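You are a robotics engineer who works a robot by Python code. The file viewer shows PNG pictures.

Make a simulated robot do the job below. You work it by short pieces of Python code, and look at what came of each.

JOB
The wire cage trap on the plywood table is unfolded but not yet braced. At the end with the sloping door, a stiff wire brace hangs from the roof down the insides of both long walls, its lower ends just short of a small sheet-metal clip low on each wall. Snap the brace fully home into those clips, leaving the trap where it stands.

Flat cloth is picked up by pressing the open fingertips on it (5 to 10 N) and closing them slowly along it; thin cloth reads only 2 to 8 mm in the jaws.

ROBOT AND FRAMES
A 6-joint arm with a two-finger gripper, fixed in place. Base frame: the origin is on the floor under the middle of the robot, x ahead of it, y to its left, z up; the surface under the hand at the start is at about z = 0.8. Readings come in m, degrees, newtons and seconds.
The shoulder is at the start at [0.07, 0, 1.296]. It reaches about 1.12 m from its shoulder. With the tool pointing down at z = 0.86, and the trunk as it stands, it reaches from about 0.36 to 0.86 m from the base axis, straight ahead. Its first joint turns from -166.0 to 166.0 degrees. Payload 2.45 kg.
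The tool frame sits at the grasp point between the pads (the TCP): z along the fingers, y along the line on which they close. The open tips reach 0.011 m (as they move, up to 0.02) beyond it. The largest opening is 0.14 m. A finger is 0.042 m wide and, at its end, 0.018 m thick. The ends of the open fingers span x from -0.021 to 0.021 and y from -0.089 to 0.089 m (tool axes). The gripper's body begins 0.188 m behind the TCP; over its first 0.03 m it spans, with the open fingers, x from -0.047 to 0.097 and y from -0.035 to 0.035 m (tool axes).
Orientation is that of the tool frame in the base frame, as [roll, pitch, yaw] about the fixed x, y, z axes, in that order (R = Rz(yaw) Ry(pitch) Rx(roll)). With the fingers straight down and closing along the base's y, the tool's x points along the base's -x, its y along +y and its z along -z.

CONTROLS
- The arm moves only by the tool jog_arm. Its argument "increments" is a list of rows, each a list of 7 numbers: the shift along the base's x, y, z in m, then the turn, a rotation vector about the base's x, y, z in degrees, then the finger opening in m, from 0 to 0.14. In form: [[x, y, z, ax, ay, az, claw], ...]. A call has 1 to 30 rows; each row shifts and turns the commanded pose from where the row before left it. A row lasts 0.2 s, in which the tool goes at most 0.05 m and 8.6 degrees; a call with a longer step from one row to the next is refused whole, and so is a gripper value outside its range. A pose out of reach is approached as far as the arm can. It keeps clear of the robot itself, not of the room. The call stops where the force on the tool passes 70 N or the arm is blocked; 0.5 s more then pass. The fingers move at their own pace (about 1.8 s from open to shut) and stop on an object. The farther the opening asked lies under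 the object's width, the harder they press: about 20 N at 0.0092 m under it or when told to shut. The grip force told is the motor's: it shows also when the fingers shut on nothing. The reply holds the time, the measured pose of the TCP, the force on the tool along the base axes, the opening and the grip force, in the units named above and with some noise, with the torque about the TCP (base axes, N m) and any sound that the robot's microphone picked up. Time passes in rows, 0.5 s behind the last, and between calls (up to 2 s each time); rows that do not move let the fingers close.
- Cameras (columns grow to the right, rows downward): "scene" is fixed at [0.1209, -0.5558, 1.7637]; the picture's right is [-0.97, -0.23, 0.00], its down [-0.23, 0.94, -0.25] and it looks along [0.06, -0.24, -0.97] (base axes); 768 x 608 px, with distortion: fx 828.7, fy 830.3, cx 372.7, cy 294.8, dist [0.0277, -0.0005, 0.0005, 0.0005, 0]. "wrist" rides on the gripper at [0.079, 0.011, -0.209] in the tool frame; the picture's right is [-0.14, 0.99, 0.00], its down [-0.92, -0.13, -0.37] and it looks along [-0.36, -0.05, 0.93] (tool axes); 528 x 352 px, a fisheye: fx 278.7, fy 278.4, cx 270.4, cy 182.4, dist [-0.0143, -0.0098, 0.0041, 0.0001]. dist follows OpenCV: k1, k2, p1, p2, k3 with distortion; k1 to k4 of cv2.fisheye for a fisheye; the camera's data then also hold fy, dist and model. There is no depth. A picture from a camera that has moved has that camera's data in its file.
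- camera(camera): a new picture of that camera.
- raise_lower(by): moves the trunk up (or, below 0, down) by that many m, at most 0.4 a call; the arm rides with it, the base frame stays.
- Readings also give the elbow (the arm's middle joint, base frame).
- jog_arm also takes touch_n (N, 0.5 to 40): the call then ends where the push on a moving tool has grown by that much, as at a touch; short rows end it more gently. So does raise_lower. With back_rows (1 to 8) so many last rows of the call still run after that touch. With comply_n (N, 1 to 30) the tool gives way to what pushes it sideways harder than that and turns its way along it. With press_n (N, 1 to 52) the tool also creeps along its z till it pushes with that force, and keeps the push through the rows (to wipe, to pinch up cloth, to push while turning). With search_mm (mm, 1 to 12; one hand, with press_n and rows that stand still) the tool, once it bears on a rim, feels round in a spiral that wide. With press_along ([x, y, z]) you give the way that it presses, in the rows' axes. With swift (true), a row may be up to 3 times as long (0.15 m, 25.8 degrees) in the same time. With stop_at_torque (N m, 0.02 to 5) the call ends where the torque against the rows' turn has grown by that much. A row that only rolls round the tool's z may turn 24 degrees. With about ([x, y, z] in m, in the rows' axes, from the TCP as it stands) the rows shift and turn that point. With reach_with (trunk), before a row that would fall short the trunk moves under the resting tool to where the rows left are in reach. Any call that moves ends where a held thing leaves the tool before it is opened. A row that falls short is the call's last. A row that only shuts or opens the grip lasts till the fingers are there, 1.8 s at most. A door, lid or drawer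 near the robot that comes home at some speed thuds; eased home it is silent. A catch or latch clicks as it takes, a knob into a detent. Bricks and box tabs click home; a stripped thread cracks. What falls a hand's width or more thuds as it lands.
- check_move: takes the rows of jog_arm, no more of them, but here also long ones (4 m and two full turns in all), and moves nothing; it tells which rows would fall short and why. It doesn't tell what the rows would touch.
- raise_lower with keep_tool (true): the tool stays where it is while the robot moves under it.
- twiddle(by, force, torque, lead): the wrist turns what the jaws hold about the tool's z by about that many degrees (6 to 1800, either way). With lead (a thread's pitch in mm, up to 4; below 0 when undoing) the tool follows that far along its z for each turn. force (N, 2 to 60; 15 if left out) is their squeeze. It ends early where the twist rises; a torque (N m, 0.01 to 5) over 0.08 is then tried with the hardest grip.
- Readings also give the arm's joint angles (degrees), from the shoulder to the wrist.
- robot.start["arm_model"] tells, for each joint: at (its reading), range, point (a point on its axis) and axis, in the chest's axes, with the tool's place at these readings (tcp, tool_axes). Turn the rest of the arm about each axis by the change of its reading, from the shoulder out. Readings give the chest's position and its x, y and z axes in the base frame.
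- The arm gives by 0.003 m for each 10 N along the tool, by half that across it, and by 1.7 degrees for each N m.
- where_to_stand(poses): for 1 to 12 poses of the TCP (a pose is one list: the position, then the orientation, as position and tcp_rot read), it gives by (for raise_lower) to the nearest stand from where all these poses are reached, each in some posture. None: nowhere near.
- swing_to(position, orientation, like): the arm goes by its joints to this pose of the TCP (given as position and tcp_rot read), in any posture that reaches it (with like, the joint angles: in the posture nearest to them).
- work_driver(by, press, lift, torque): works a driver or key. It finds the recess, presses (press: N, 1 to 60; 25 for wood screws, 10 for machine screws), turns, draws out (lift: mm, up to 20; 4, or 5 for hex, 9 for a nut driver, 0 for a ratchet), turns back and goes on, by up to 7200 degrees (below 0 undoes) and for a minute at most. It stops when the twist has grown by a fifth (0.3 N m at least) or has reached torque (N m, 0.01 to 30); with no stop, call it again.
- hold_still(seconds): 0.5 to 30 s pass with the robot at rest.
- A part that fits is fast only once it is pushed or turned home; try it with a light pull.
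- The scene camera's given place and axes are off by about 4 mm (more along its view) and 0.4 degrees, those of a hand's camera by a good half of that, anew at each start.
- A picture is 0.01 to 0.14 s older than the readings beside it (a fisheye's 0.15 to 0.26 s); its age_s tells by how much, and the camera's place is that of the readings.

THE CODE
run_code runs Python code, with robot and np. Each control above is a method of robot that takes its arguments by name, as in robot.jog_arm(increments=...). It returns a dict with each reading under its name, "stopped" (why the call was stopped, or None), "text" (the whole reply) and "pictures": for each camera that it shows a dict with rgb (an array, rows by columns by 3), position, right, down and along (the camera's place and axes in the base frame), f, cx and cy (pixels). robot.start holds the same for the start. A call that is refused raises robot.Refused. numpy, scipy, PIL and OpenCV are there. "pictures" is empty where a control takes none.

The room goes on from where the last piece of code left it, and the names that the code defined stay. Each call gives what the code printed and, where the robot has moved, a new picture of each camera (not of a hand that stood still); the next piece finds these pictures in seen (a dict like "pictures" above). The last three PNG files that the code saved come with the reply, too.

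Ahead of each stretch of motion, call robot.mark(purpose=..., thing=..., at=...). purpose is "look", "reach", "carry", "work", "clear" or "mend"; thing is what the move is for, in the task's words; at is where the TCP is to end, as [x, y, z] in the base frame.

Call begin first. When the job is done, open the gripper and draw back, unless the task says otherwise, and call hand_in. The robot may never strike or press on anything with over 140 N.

Request:
begin()

```text
The code runs in /workdir/runs/start0.
clock: 0.0
position: [0.1279, -0.4374, 1.1194]
tcp_rot: [180.0, 0.0, 179.9]
wrist_force: [-0.5, -0.6, 0.1]
torque: [0.0, -0.03, -0.04]
opening: 0.1399
grasp_force: 0.1
joint angles: [82.5, 14.7, 0.0, 121.3, 0.0, 43.9, -82.5]
elbow: [0.09, -0.1437, 1.6895]
trunk travel left (down, up): [-0.106, 0.124]
chest position: [0.0404, 0.0013, 1.2969]
chest axes: [[1.0, 0.0, 0.0], [0.0, 1.0, 0.0], [0.0, 0.0, 1.0]]
at 0 s; pictures: scene, wrist
```

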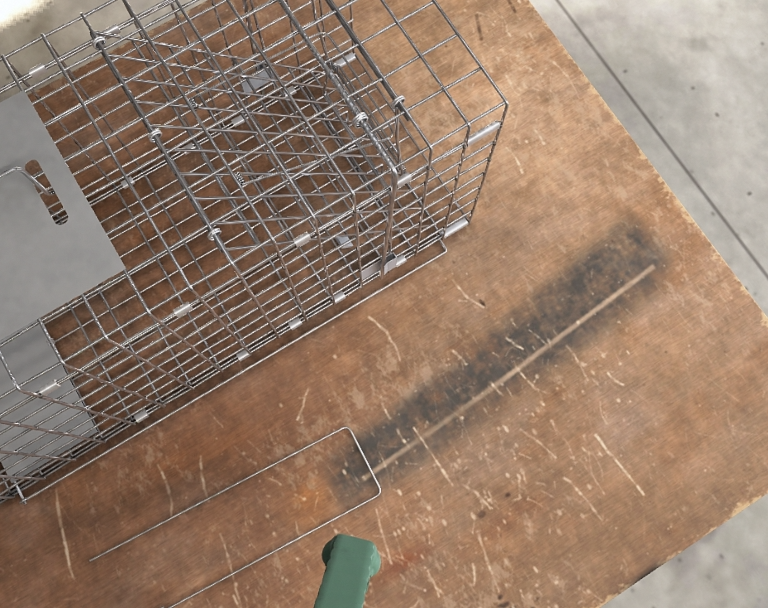

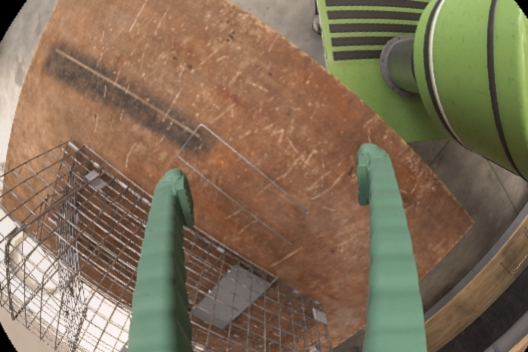

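```python
from PIL import Image
import cv2, json
print(robot.start.keys())
for k,v in robot.start['pictures'].items():
    print(k,{a:b for a,b in v.items() if a!='rgb'})
print(robot.start['arm_model'])
S0=robot.start['pictures']['scene']; W0=robot.start['pictures']['wrist']
def crop(p,box,s,name):
    im=Image.fromarray(p['rgb'] if isinstance(p,dict) else p).crop(box)
    im=im.resize((int(im.width*s),int(im.height*s)),Image.LANCZOS); im.save(name)
crop(S0,(180,0,540,330),3.5,'a.png')
crop(W0,(0,120,240,352),5,'b.png')
```

```text
dict_keys(['stopped', 'text', 'clock', 'position', 'tcp_rot', 'wrist_force', 'torque', 'opening', 'grasp_force', 'joint angles', 'elbow', 'trunk travel left (down, up)', 'chest position', 'chest axes', 'pictures', 'arm_model'])
scene {'position': array([ 0.1209, -0.5558,  1.7637]), 'right': array([-0.9721, -0.2346,  0.    ]), 'down': array([-0.2273,  0.9419, -0.2472]), 'along': array([ 0.058 , -0.2403, -0.969 ]), 'f': 828.7, 'cx': 372.7, 'cy': 294.8, 'fy': 830.3, 'dist': array([ 0.0277, -0.0005,  0.0005,  0.0005,  0.    ]), 'model': 'radial', 'age_s': 0.025}
wrist {'position': array([ 0.0476, -0.4235,  1.3283]), 'right': array([ 1.360e-01,  9.907e-01, -2.000e-04]), 'down': array([ 0.921 , -0.1263,  0.3684]), 'along': array([ 0.365 , -0.0504, -0.9296]), 'f': 278.7, 'cx': 270.4, 'cy': 182.4, 'fy': 278.4, 'dist': array([-0.0143, -0.0098,  0.0041,  0.0001]), 'model': 'fisheye', 'age_s': 0.232}
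{'at': [82.52, 14.73, 0.0, 121.33, 0.0, 43.95, -82.51], 'range': [[-164.0, 164.0], [-84.0, 118.0], [0.0, 0.0], [2.0, 147.0], [-164.0, 164.0], [-115.0, 115.0], [-172.0, 172.0]], 'point': [[0.03, 0.0, -0.175], [0.03, 0.0, 0.0], [0.0341, -0.0315, 0.1207], [0.0488, -0.1433, 0.3922], [0.0637, -0.2564, 0.3315], [0.0873, -0.4361, 0.1435], [0.0873, -0.4361, 0.0735]], 'axis': [[0.0, 0.0, -1.0], [0.9915, 0.1302, 0.0], [0.0, 0.0, 0.0], [0.9915, 0.1302, 0.0], [0.0904, -0.688, -0.72], [0.9915, 0.1303, -0.0001], [-0.0001, 0.0001, -1.0]], 'slides': [False, False, False, False, False, False, False], 'tcp': [0.0873, -0.436, -0.1765], 'tool_axes': [[-1.0, 0.0, 0.0001], [0.0, 1.0, 0.0001], [-0.0001, 0.0001, -1.0]]}
at 0 s; pictures: a.png, b.png
```

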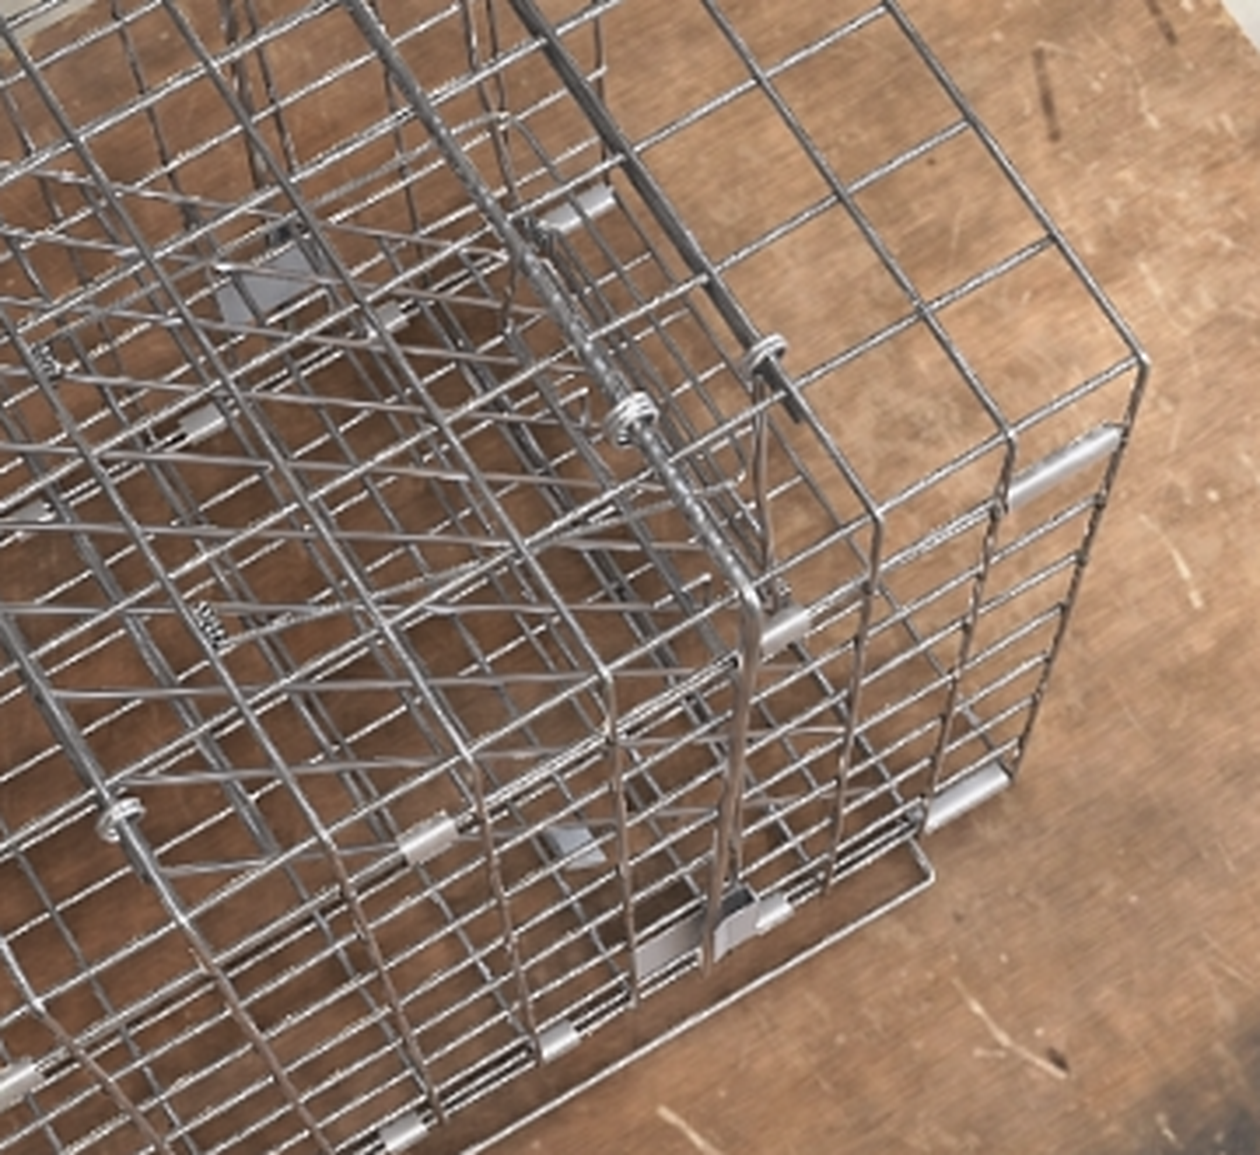

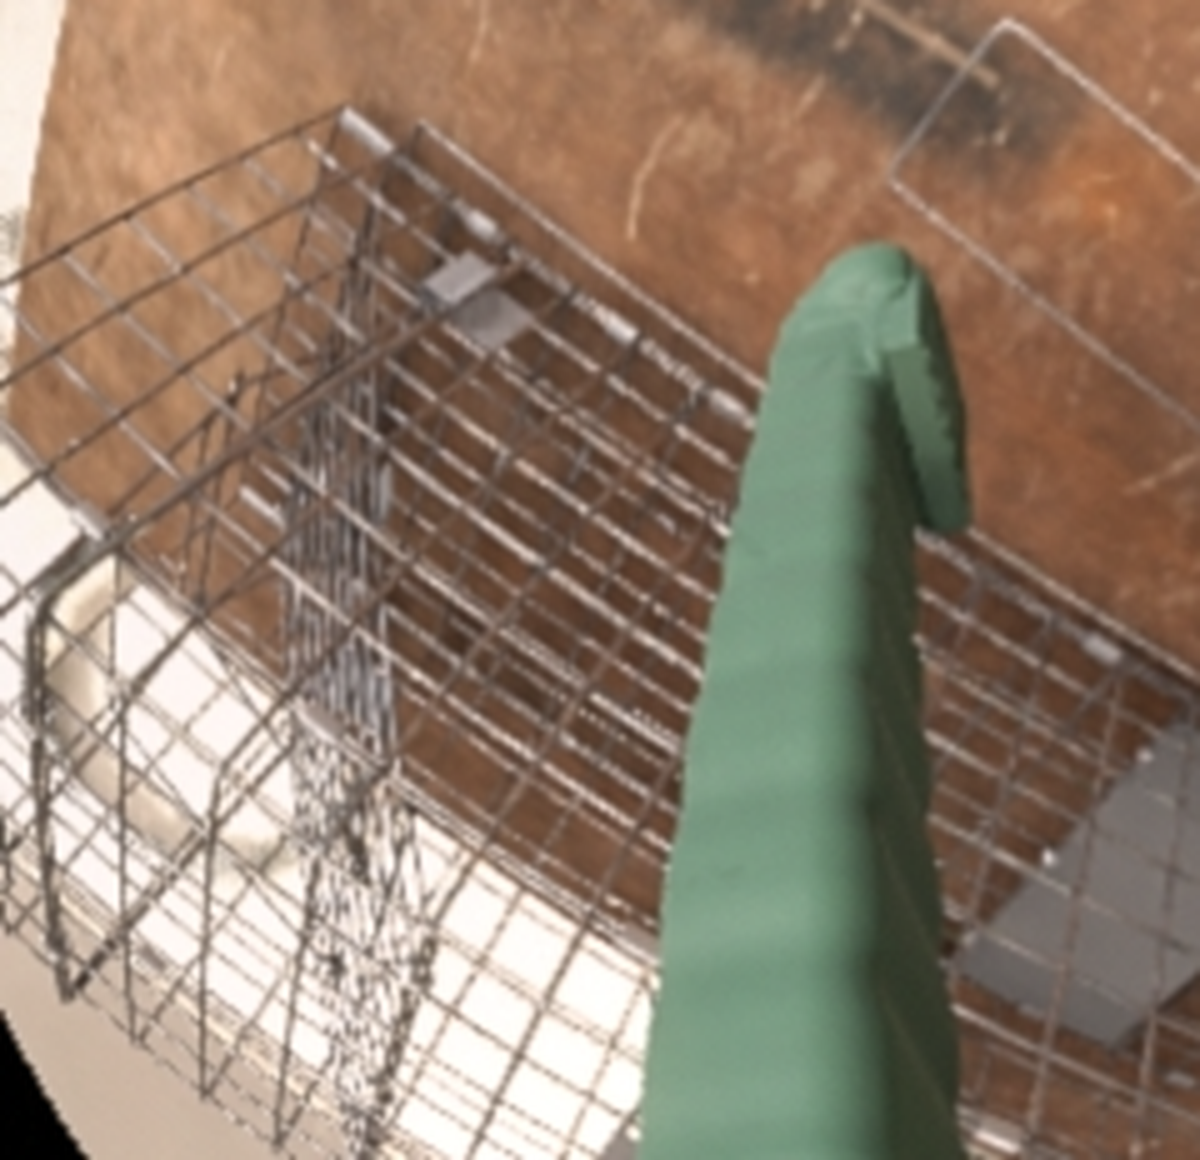

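```python
def ray(p,u,v):
    K=np.array([[p['f'],0,p['cx']],[0,p['fy'],p['cy']],[0,0,1.]])
    pt=np.array([[[u,v]]],float)
    if p['model']=='fisheye': n=cv2.fisheye.undistortPoints(pt,K,np.array(p['dist'],float))[0,0]
    else: n=cv2.undistortPoints(pt,K,np.array(p['dist'],float))[0,0]
    d=n[0]*p['right']+n[1]*p['down']+p['along']
    return np.array(p['position'],float), d/np.linalg.norm(d)
def proj(p,X):
    X=np.atleast_2d(np.array(X,float))-p['position']
    c=np.stack([X@p['right'],X@p['down'],X@p['along']],1)
    K=np.array([[p['f'],0,p['cx']],[0,p['fy'],p['cy']],[0,0,1.]])
    if p['model']=='fisheye':
        r=np.hypot(c[:,0],c[:,1]); th=np.arctan2(r,c[:,2]); k=p['dist']
        td=th*(1+k[0]*th**2+k[1]*th**4+k[2]*th**6+k[3]*th**8)
        return np.stack([p['cx']+p['f']*td*c[:,0]/np.maximum(r,1e-9),p['cy']+p['fy']*td*c[:,1]/np.maximum(r,1e-9)],1)
    return cv2.projectPoints(c.reshape(-1,1,3),np.zeros(3),np.zeros(3),K,np.array(p['dist'],float))[0][:,0]
def onz(p,u,v,z):
    o,d=ray(p,u,v); return o+d*(z-o[2])/d[2]
def tri(*obs):
    A=np.zeros((3,3));b=np.zeros(3);rs=[]
    for p,u,v in obs:
        o,d=ray(p,u,v);M=np.eye(3)-np.outer(d,d);A+=M;b+=M@o;rs.append((o,M))
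    X=np.linalg.solve(A,b)
    return X.round(4),[round(float(np.linalg.norm(M@(X-o))),4) for o,M in rs]
def avg(cam,n=8):
    ps=[robot.camera(camera=cam)['pictures'][cam] for i in range(n)]
    p=dict(ps[-1]); p['rgb']=np.mean([q['rgb'].astype(float) for q in ps],0).round().astype(np.uint8)
    for k in ['position','right','down','along']: p[k]=np.mean([q[k] for q in ps],0)
    return p
S0=avg('scene');W0=avg('wrist')
sc=lambda x,y:(S0,180+(x+.5)/3.5-.5,(y+.5)/3.5-.5)
wr=lambda x,y:(W0,(x+.5)/5-.5,120+(y+.5)/5-.5)
print('bottom corner',tri(sc(1010,775),wr(345,110)))
print('rod corner',tri(sc(932,878),wr(420,125)))
print('U wire',tri((S0,348,428),wr(890,180)),tri((S0,381,493),wr(1010,20)))
print('thick wire bottom',tri(sc(708,975),wr(523,265)))
print('thick wire top',tri(sc(752,597),wr(45,605)))
print('sleeve',tri(sc(785,628),wr(90,525)))
print('low sleeve',tri(sc(558,1040),wr(620,328)),tri(sc(403,1133),wr(728,405)))
crop(S0,(320,160,480,310),8,'a.png')
crop(S0,(210,0,370,140),8,'b.png')
crop(W0,(50,130,150,220),12,'c.png')
```

```text
bottom corner (array([ 0.0863, -0.9124,  0.8015]), [0.0003, 0.0003])
rod corner (array([ 0.1044, -0.8717,  0.7941]), [0.0006, 0.0006])
U wire (array([ 0.1703, -0.6341,  0.797 ]), [0.0012, 0.0012]) (array([ 0.116 , -0.5728,  0.7841]), [0.0007, 0.0007])
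thick wire bottom (array([ 0.1722, -0.8107,  0.8234]), [0.0009, 0.0009])
thick wire top (array([ 0.168 , -0.8244,  1.1173]), [0.001, 0.001])
sleeve (array([ 0.1603, -0.8332,  1.0815]), [0.0007, 0.0007])
low sleeve (array([ 0.2166, -0.783 ,  0.801 ]), [0.0006, 0.0006]) (array([ 0.2605, -0.7391,  0.7999]), [0.0, 0.0])
at 0 s; pictures: a.png, b.png, c.png
```

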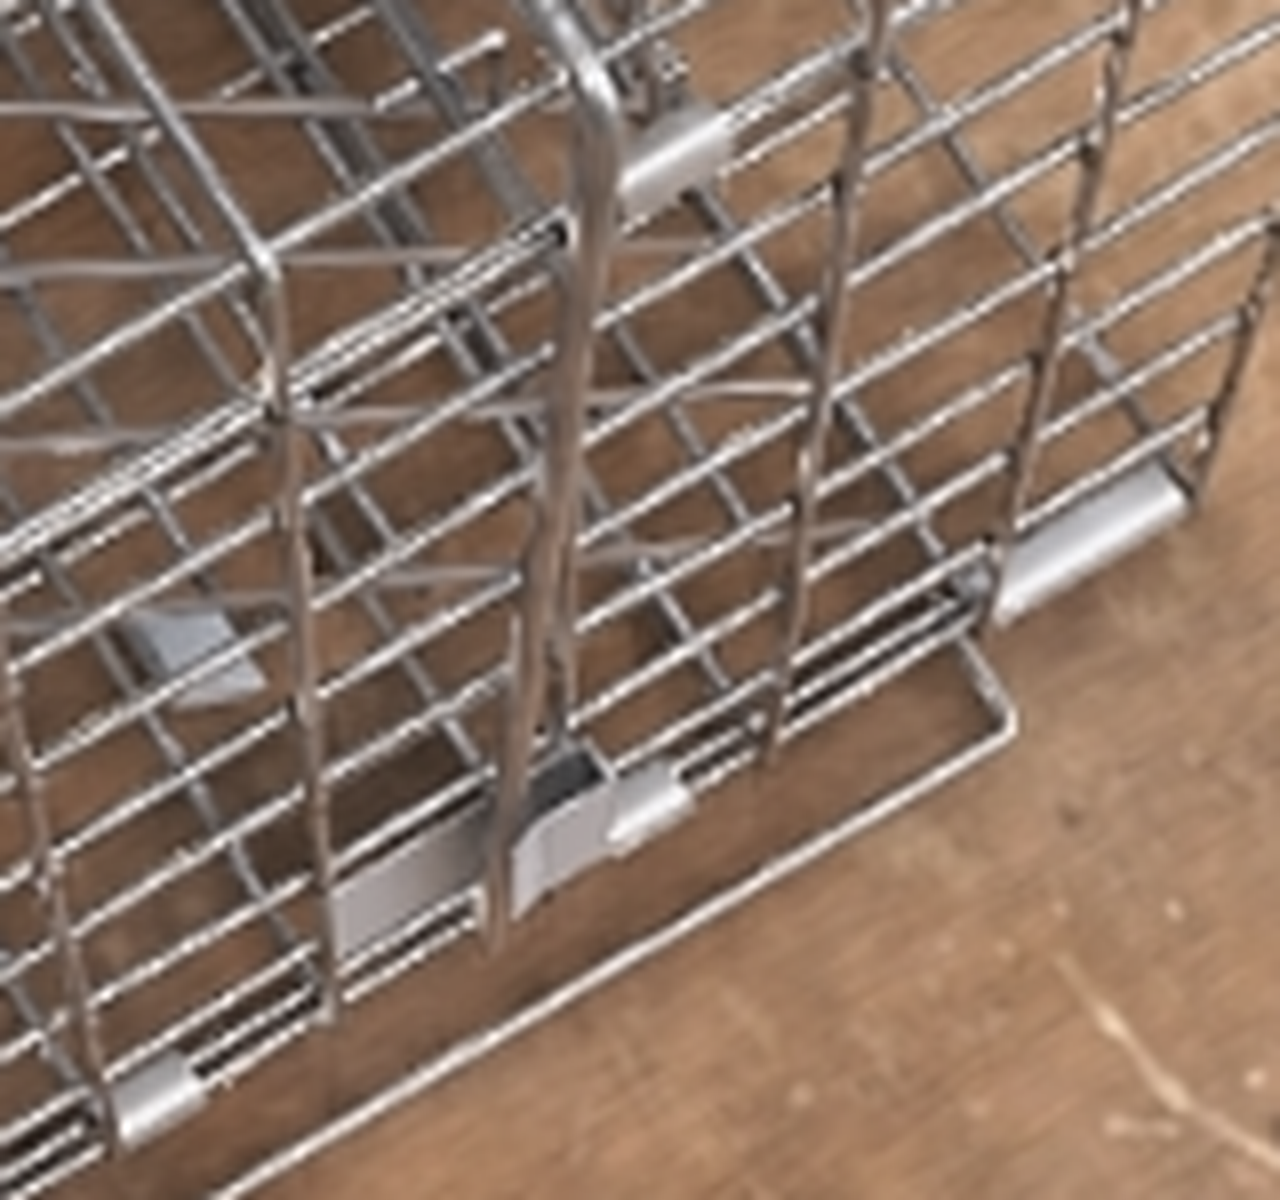

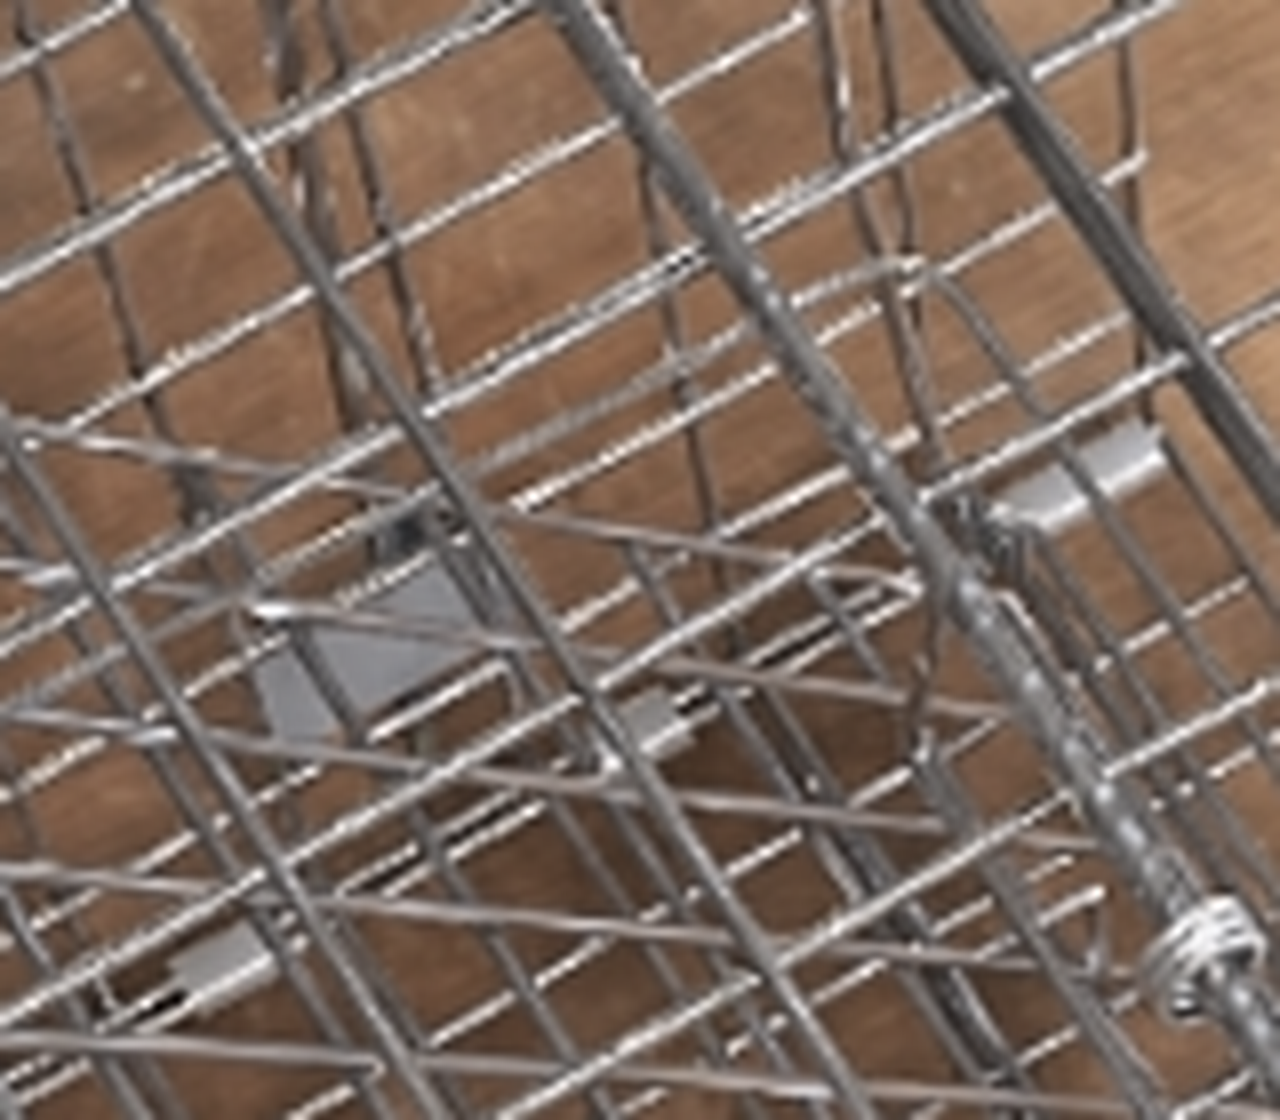

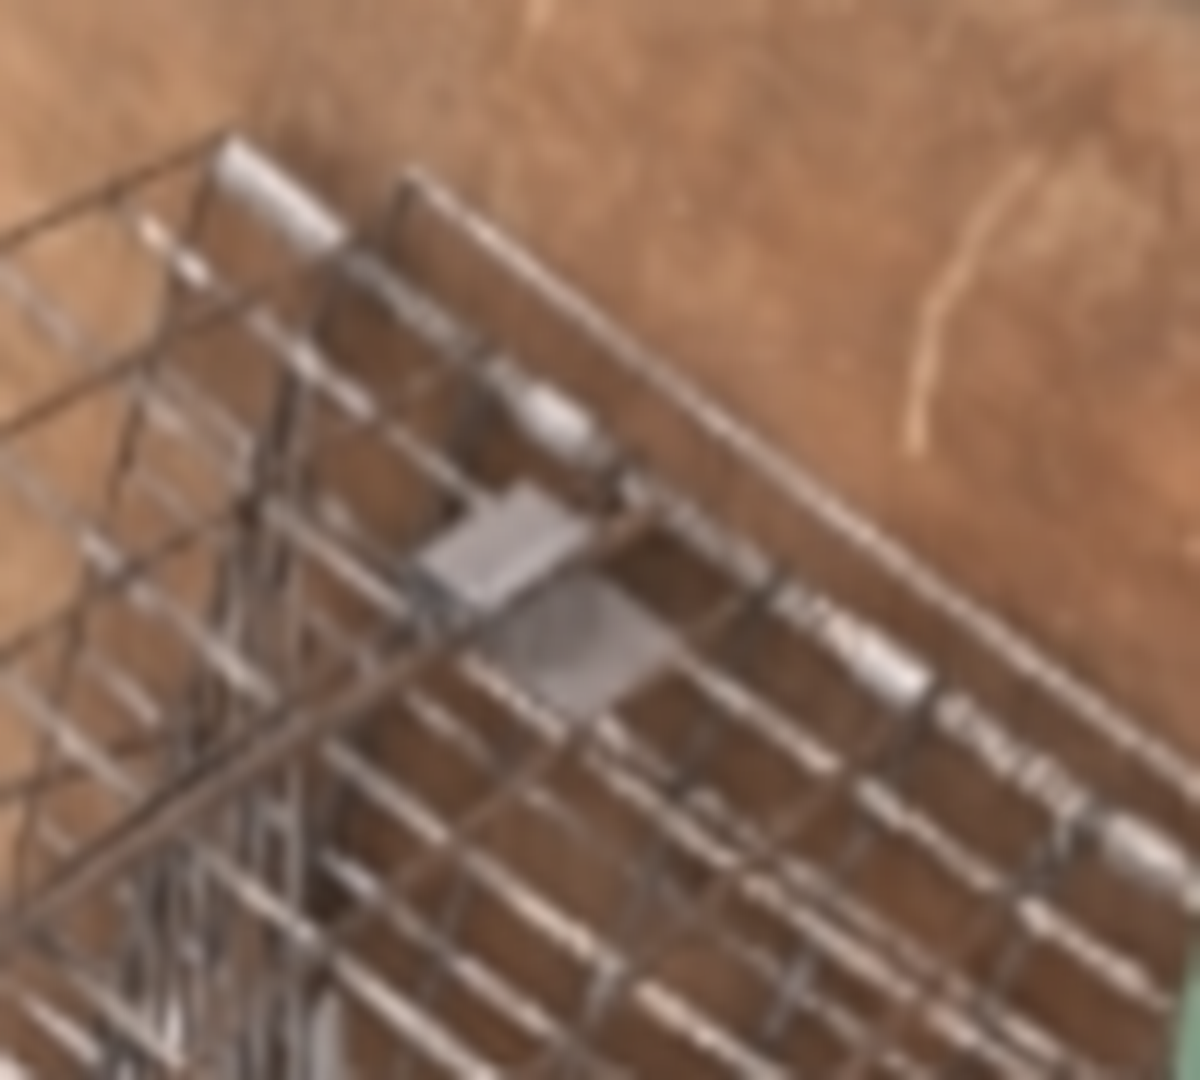

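```python
O=np.array([0.0863,-0.9124,0.]);a=np.radians(44.9)
U=np.array([np.cos(a),np.sin(a),0]);N=np.array([-np.sin(a),np.cos(a),0]);Z=np.array([0,0,1.])
def loc(X): X=np.array(X)-O; return np.array([X@U,X@N,X[2]]).round(4)
def wor(u,n,z): return O+u*U+n*N+z*Z
sa=lambda x,y:(S0,320+(x+.5)/8-.5,160+(y+.5)/8-.5)
sb=lambda x,y:(S0,210+(x+.5)/8-.5,(y+.5)/8-.5)
wc=lambda x,y:(W0,50+(x+.5)/12-.5,130+(y+.5)/12-.5)
def T(*o):
    X,e=tri(*o);return loc(X),e
print('clip outer top back',T(sa(612,780),wc(410,565)))
print('clip outer bottom back',T(sa(605,850),wc(525,480)))
print('clip outer bottom mouth',T(sa(515,915),wc(597,535)))
print('plate top end',T(sa(335,897),wc(580,725)))
print('plate bottom end',T(sa(338,962),wc(680,648)))
print('leg end',T(sa(492,948),wc(655,515)))
print('sleeve',T(sa(650,805),wc(555,420)),T(sa(1090,545),wc(280,197)),T(sa(160,1100),wc(880,665)))
for nm,o in [('roof corner',sc(1145,358)),('roof2',sc(1013,438)),('roof3',sc(878,517)),('roof5',sc(608,677)),('roof6',sc(470,757)),('roof7',sc(330,843)),('roof far',sc(888,5)),('ring',sc(632,415)),('bend',sc(752,597))]:
    print(nm,loc(onz(*o,1.11)))
for nm,o in [('far sleeve',sb(1085,480)),('far sleeve2',sb(650,730)),('far sleeve3',sb(225,965))]:
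    print(nm,loc(onz(*o,0.801)))
for nm,o in [('far plate b',sb(280,750)),('far plate b2',sb(500,660))]:
    print(nm,loc(onz(*o,0.828)))
crop(S0,(0,0,768,608),2,'a.png')
crop(W0,(0,0,528,352),3,'b.png')
```

```text
clip outer top back (array([0.1147, 0.0131, 0.8833]), [0.0002, 0.0002])
clip outer bottom back (array([0.1128, 0.0114, 0.8408]), [0.0008, 0.0008])
clip outer bottom mouth (array([0.1302, 0.0126, 0.8414]), [0.0003, 0.0003])
plate top end (array([0.156 , 0.0067, 0.8806]), [0.0, 0.0])
plate bottom end (array([0.1558, 0.0062, 0.8446]), [0.0001, 0.0001])
leg end (array([0.1327, 0.0108, 0.8226]), [0.0003, 0.0003])
sleeve (array([ 9.74e-02, -3.00e-04,  8.03e-01]), [0.0, 0.0]) (array([ 1.810e-02, -3.000e-04,  8.036e-01]), [0.0003, 0.0003]) (array([0.1832, 0.0012, 0.8044]), [0.0011, 0.0011])
roof corner [ 1.40e-03 -6.00e-04  1.11e+00]
roof2 [4.08e-02 4.00e-04 1.11e+00]
roof3 [8.02e-02 8.00e-04 1.11e+00]
roof5 [0.1576 0.0021 1.11  ]
roof6 [0.1961 0.0023 1.11  ]
roof7 [0.2353 0.0037 1.11  ]
roof far [ 0.0031 -0.1166  1.11  ]
ring [ 0.1174 -0.0535  1.11  ]
bend [0.1173 0.0026 1.11  ]
far sleeve [ 0.0164 -0.267   0.801 ]
far sleeve2 [ 0.0983 -0.2652  0.801 ]
far sleeve3 [ 0.1761 -0.2647  0.801 ]
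far plate b [ 0.154  -0.2781  0.828 ]
far plate b2 [ 0.1173 -0.2738  0.828 ]
at 0 s; pictures: a.png, b.png
```

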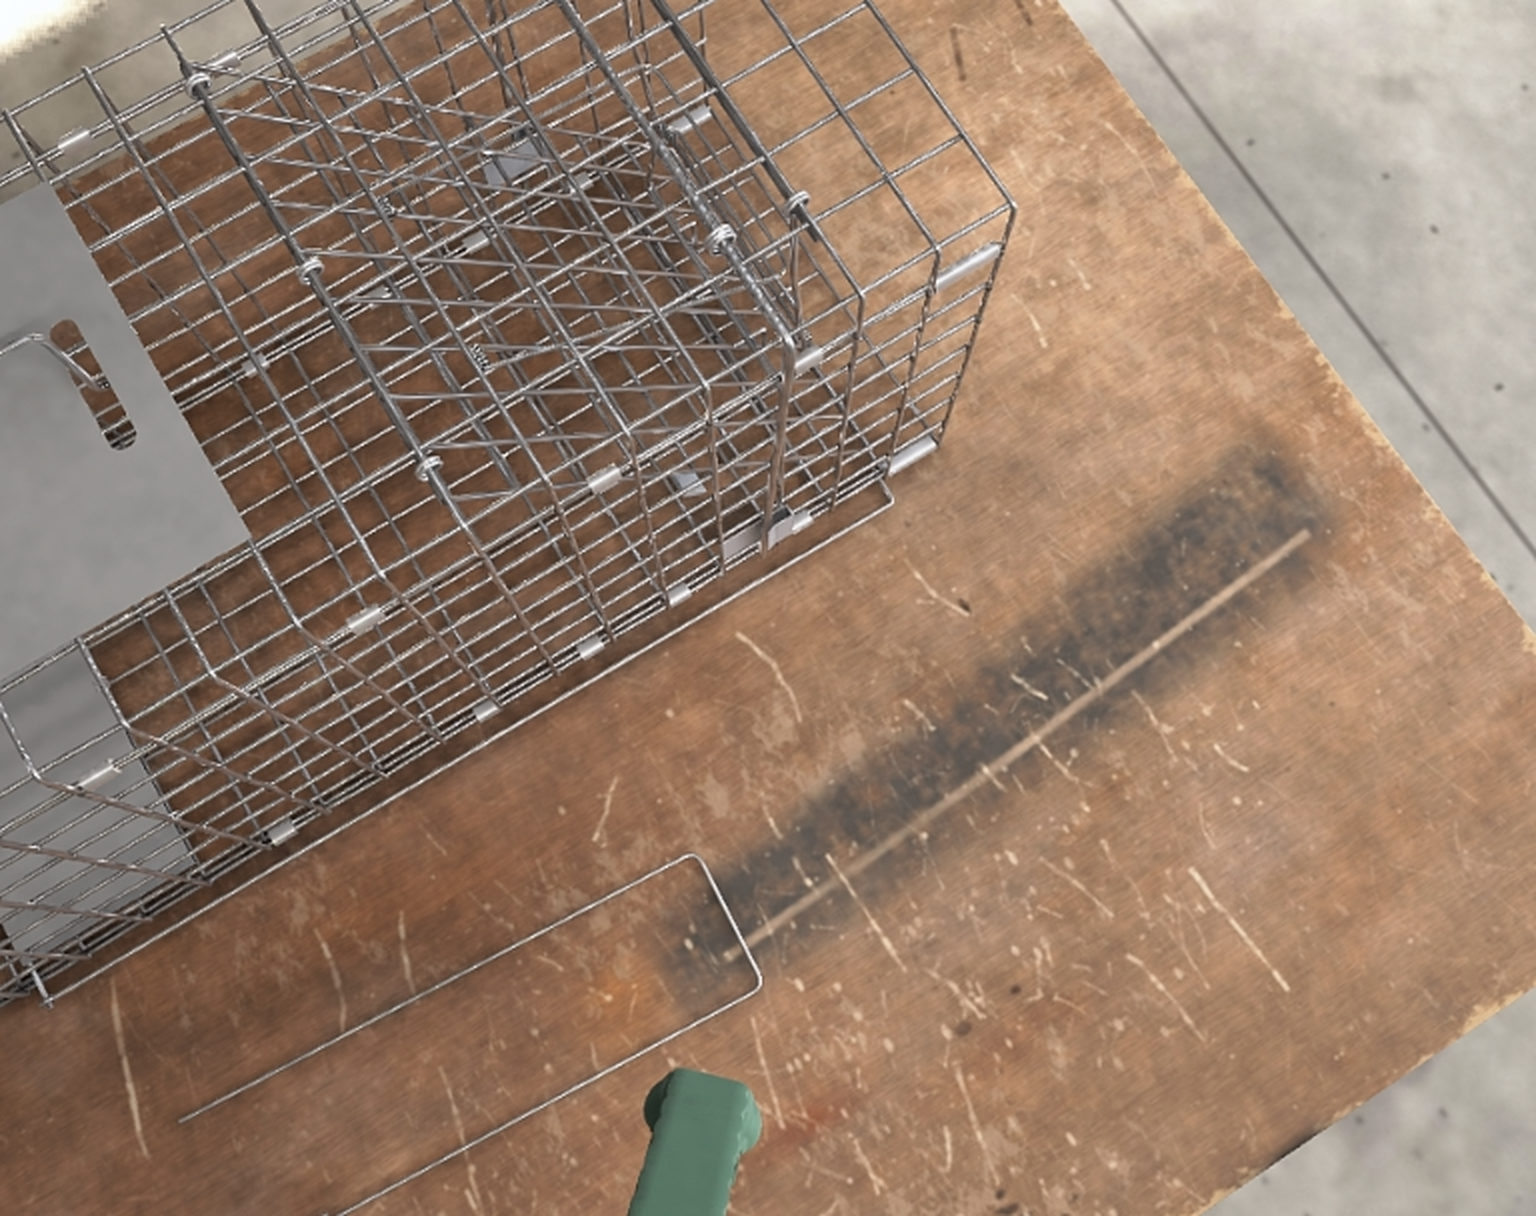

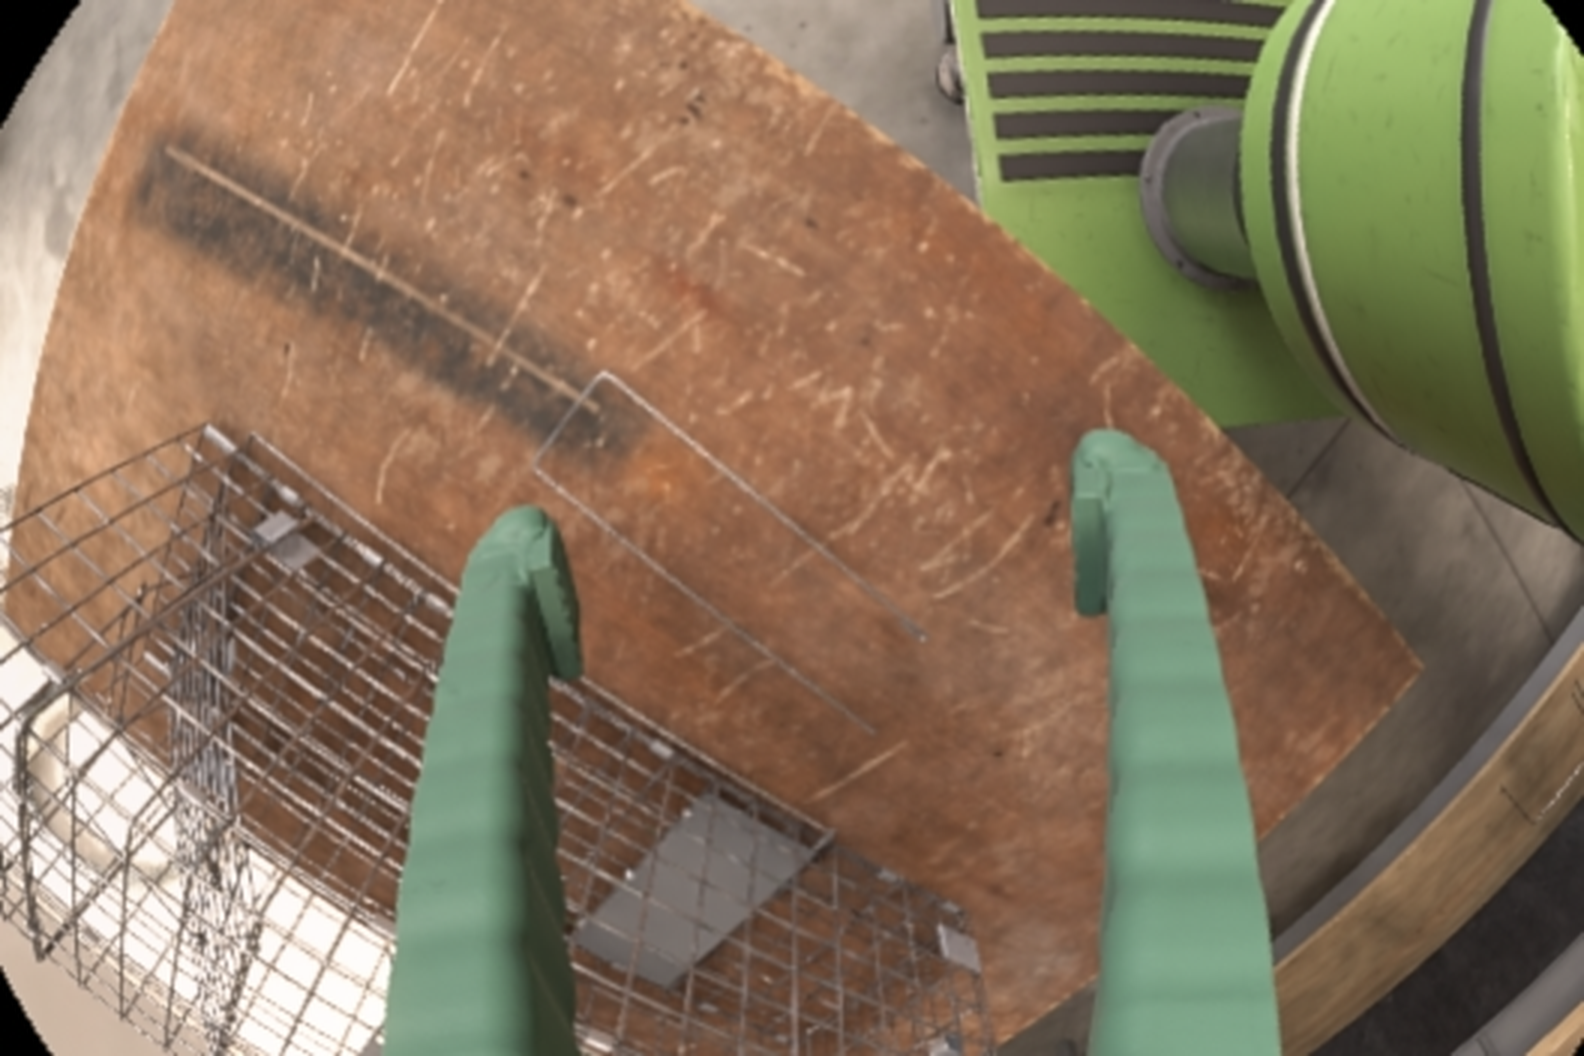

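```python
from scipy.spatial.transform import Rotation as Ro
print('tab',T(sc(575,845),wr(262,505)))
crop(S0,(300,520,400,608),10,'a.png')
crop(W0,(140,130,410,260),5,'b.png')
def Rtool(tilt,roll):
    t=np.radians(tilt);z=-N*np.cos(t)-Z*np.sin(t);y0=U;x0=np.cross(y0,z)
    r=np.radians(roll);y=y0*np.cos(r)-x0*np.sin(r);x=np.cross(y,z)
    return np.stack([x,y,z],1)
cur=robot.start
def pose(r): return np.array(r['position'],float),Ro.from_euler('xyz',r['tcp_rot'],degrees=True).as_matrix()
def rows_to(p0,R0,p1,R1,g0,g1,n=None,smooth=True):
    rv=Ro.from_matrix(R1@R0.T).as_rotvec(degrees=True);d=p1-p0
    if n is None: n=int(np.ceil(max(np.linalg.norm(d)/0.028,np.linalg.norm(rv)/5,1)))
    s=np.linspace(0,1,n+1)
    if smooth: s=s*s*(3-2*s)
    return [[*map(float,d*(s[i+1]-s[i])),*map(float,rv*(s[i+1]-s[i])),float(g0+(g1-g0)*s[i+1])] for i in range(n)]
p0,R0=pose(cur)
for tilt,roll in [(15,30),(20,30),(30,35),(20,0)]:
    R1=Rtool(tilt,roll);p1=wor(0.123,0.02,0.885)-R1[:,2]*0.05
    rows=rows_to(p0,R0,p1,R1,0.14,0.055)
    r=robot.check_move(increments=rows+[[*map(float,R1[:,2]*0.05),0,0,0,0.055]])
    print(tilt,roll,len(rows),R1[:,1].round(2),r['text'])
```

```text
tab (array([0.1651, 0.0189, 1.0403]), [0.0126, 0.0126])
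15 30 21 [0.7  0.52 0.48] every row is in reach
20 30 20 [0.73 0.49 0.47] every row is in reach
30 35 20 [0.78 0.38 0.5 ] every row is in reach
20 0 17 [0.71 0.71 0.  ] every row is in reach
at 0 s; pictures: scene, wrist, a.png, b.png
```

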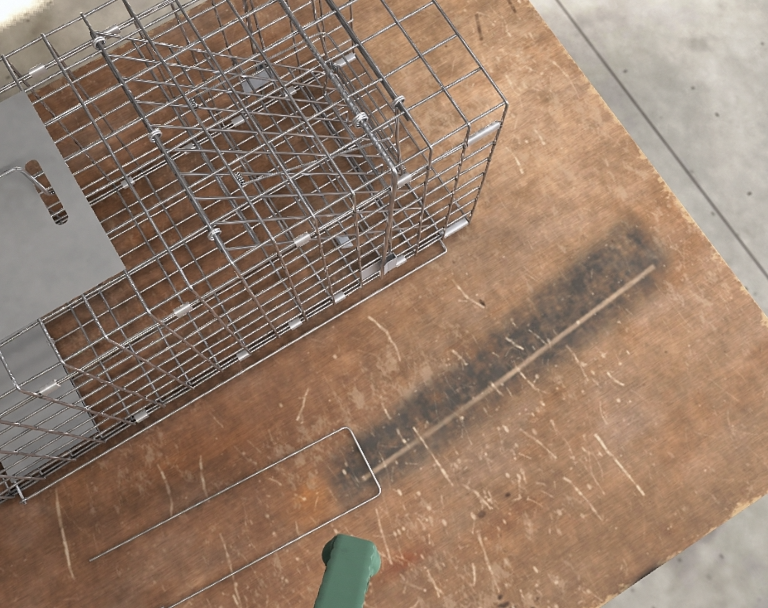

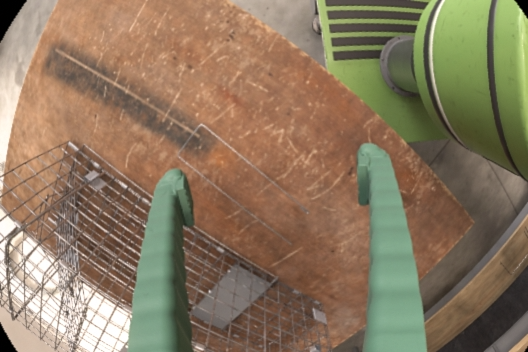

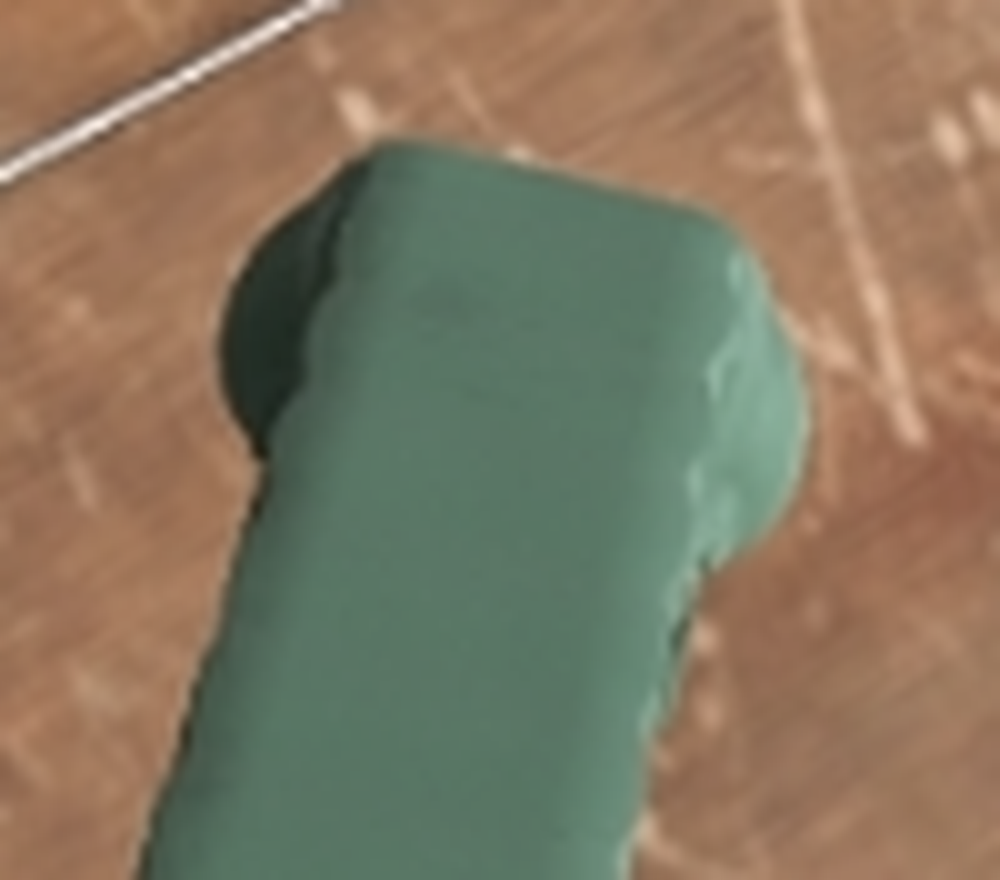

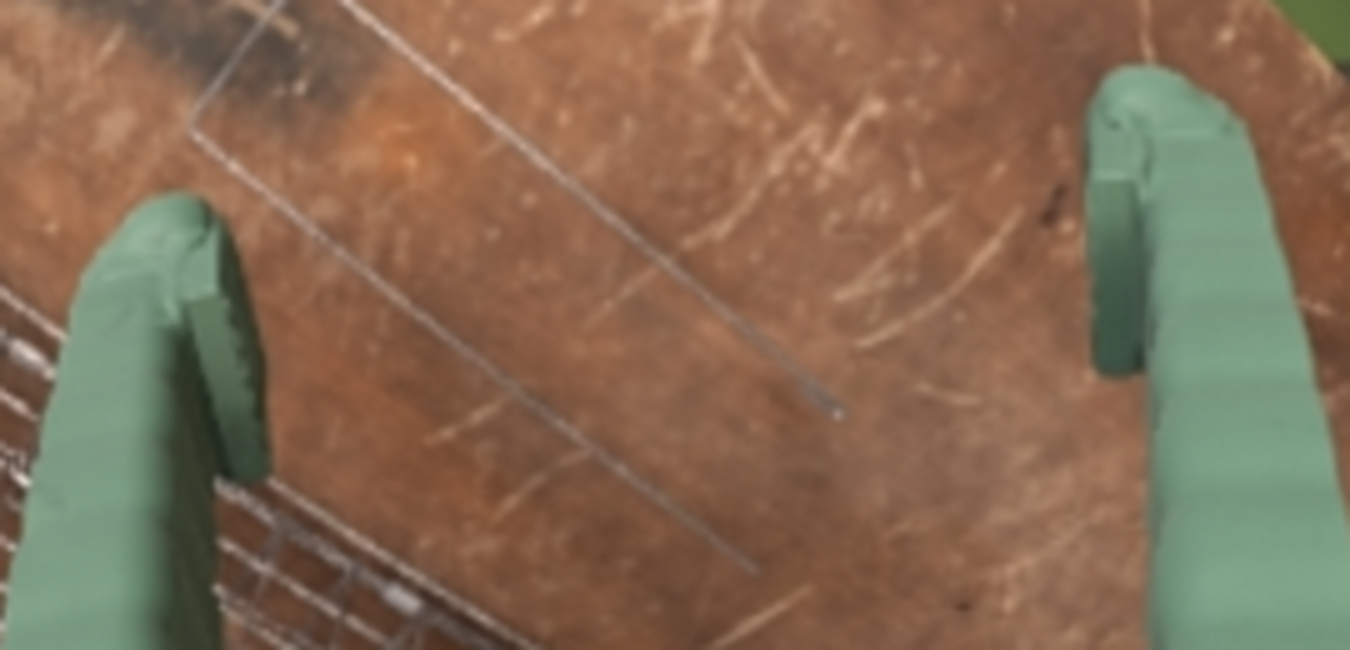

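```python
def Rtool(tau,phi):
    f=np.radians(phi);t=np.radians(tau)
    y=U*np.cos(f)+Z*np.sin(f);tt=-U*np.sin(f)+Z*np.cos(f);z=-N*np.cos(t)-tt*np.sin(t)
    return np.stack([np.cross(y,z),y,z],1)
R1=Rtool(30,30);p1=wor(0.1224,0.025,0.89)-R1[:,2]*0.05
rows=rows_to(p0,R0,p1,R1,0.14,0.056)
r=robot.check_move(increments=rows+[[*map(float,R1[:,2]*0.055),0,0,0,0.056]])
print(len(rows),r['text'],np.max([np.linalg.norm(x[:3]) for x in rows]),np.max([np.linalg.norm(x[3:6]) for x in rows]))
if 'every row is in reach' in r['text']:
    robot.mark(purpose='reach',thing='wire brace at the near clip',at=[float(x) for x in p1])
    cur=robot.jog_arm(increments=rows);print(cur['text'])
    S1=avg('scene');W1=avg('wrist')
    crop(W1,(170,100,370,280),6,'a.png');crop(S1,(300,160,500,360),6,'b.png')
```

```text
18 every row is in reach 0.033724629068184485 7.248538082997786
clock: 4.0
position: [0.1163, -0.7857, 0.9128]
tcp_rot: [131.2, 48.4, 94.4]
wrist_force: [-0.1, 1.0, 0.1]
torque: [-0.03, 0.0, 0.0]
opening: 0.0566
grasp_force: 0.1
joint angles: [107.8, 79.3, 0.0, 63.8, 82.0, 63.1, -104.9]
elbow: [-0.0568, -0.3971, 1.3336]
joints allow a turn about the tool's z of: [270.0, -60.0]
trunk travel left (down, up): [-0.106, 0.124]
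chest position: [0.0403, 0.0013, 1.2969]
chest axes: [[1.0, 0.0, 0.0001], [0.0, 1.0, 0.0], [-0.0001, 0.0, 1.0]]
at 4 s; pictures: scene, wrist, a.png, b.png
```

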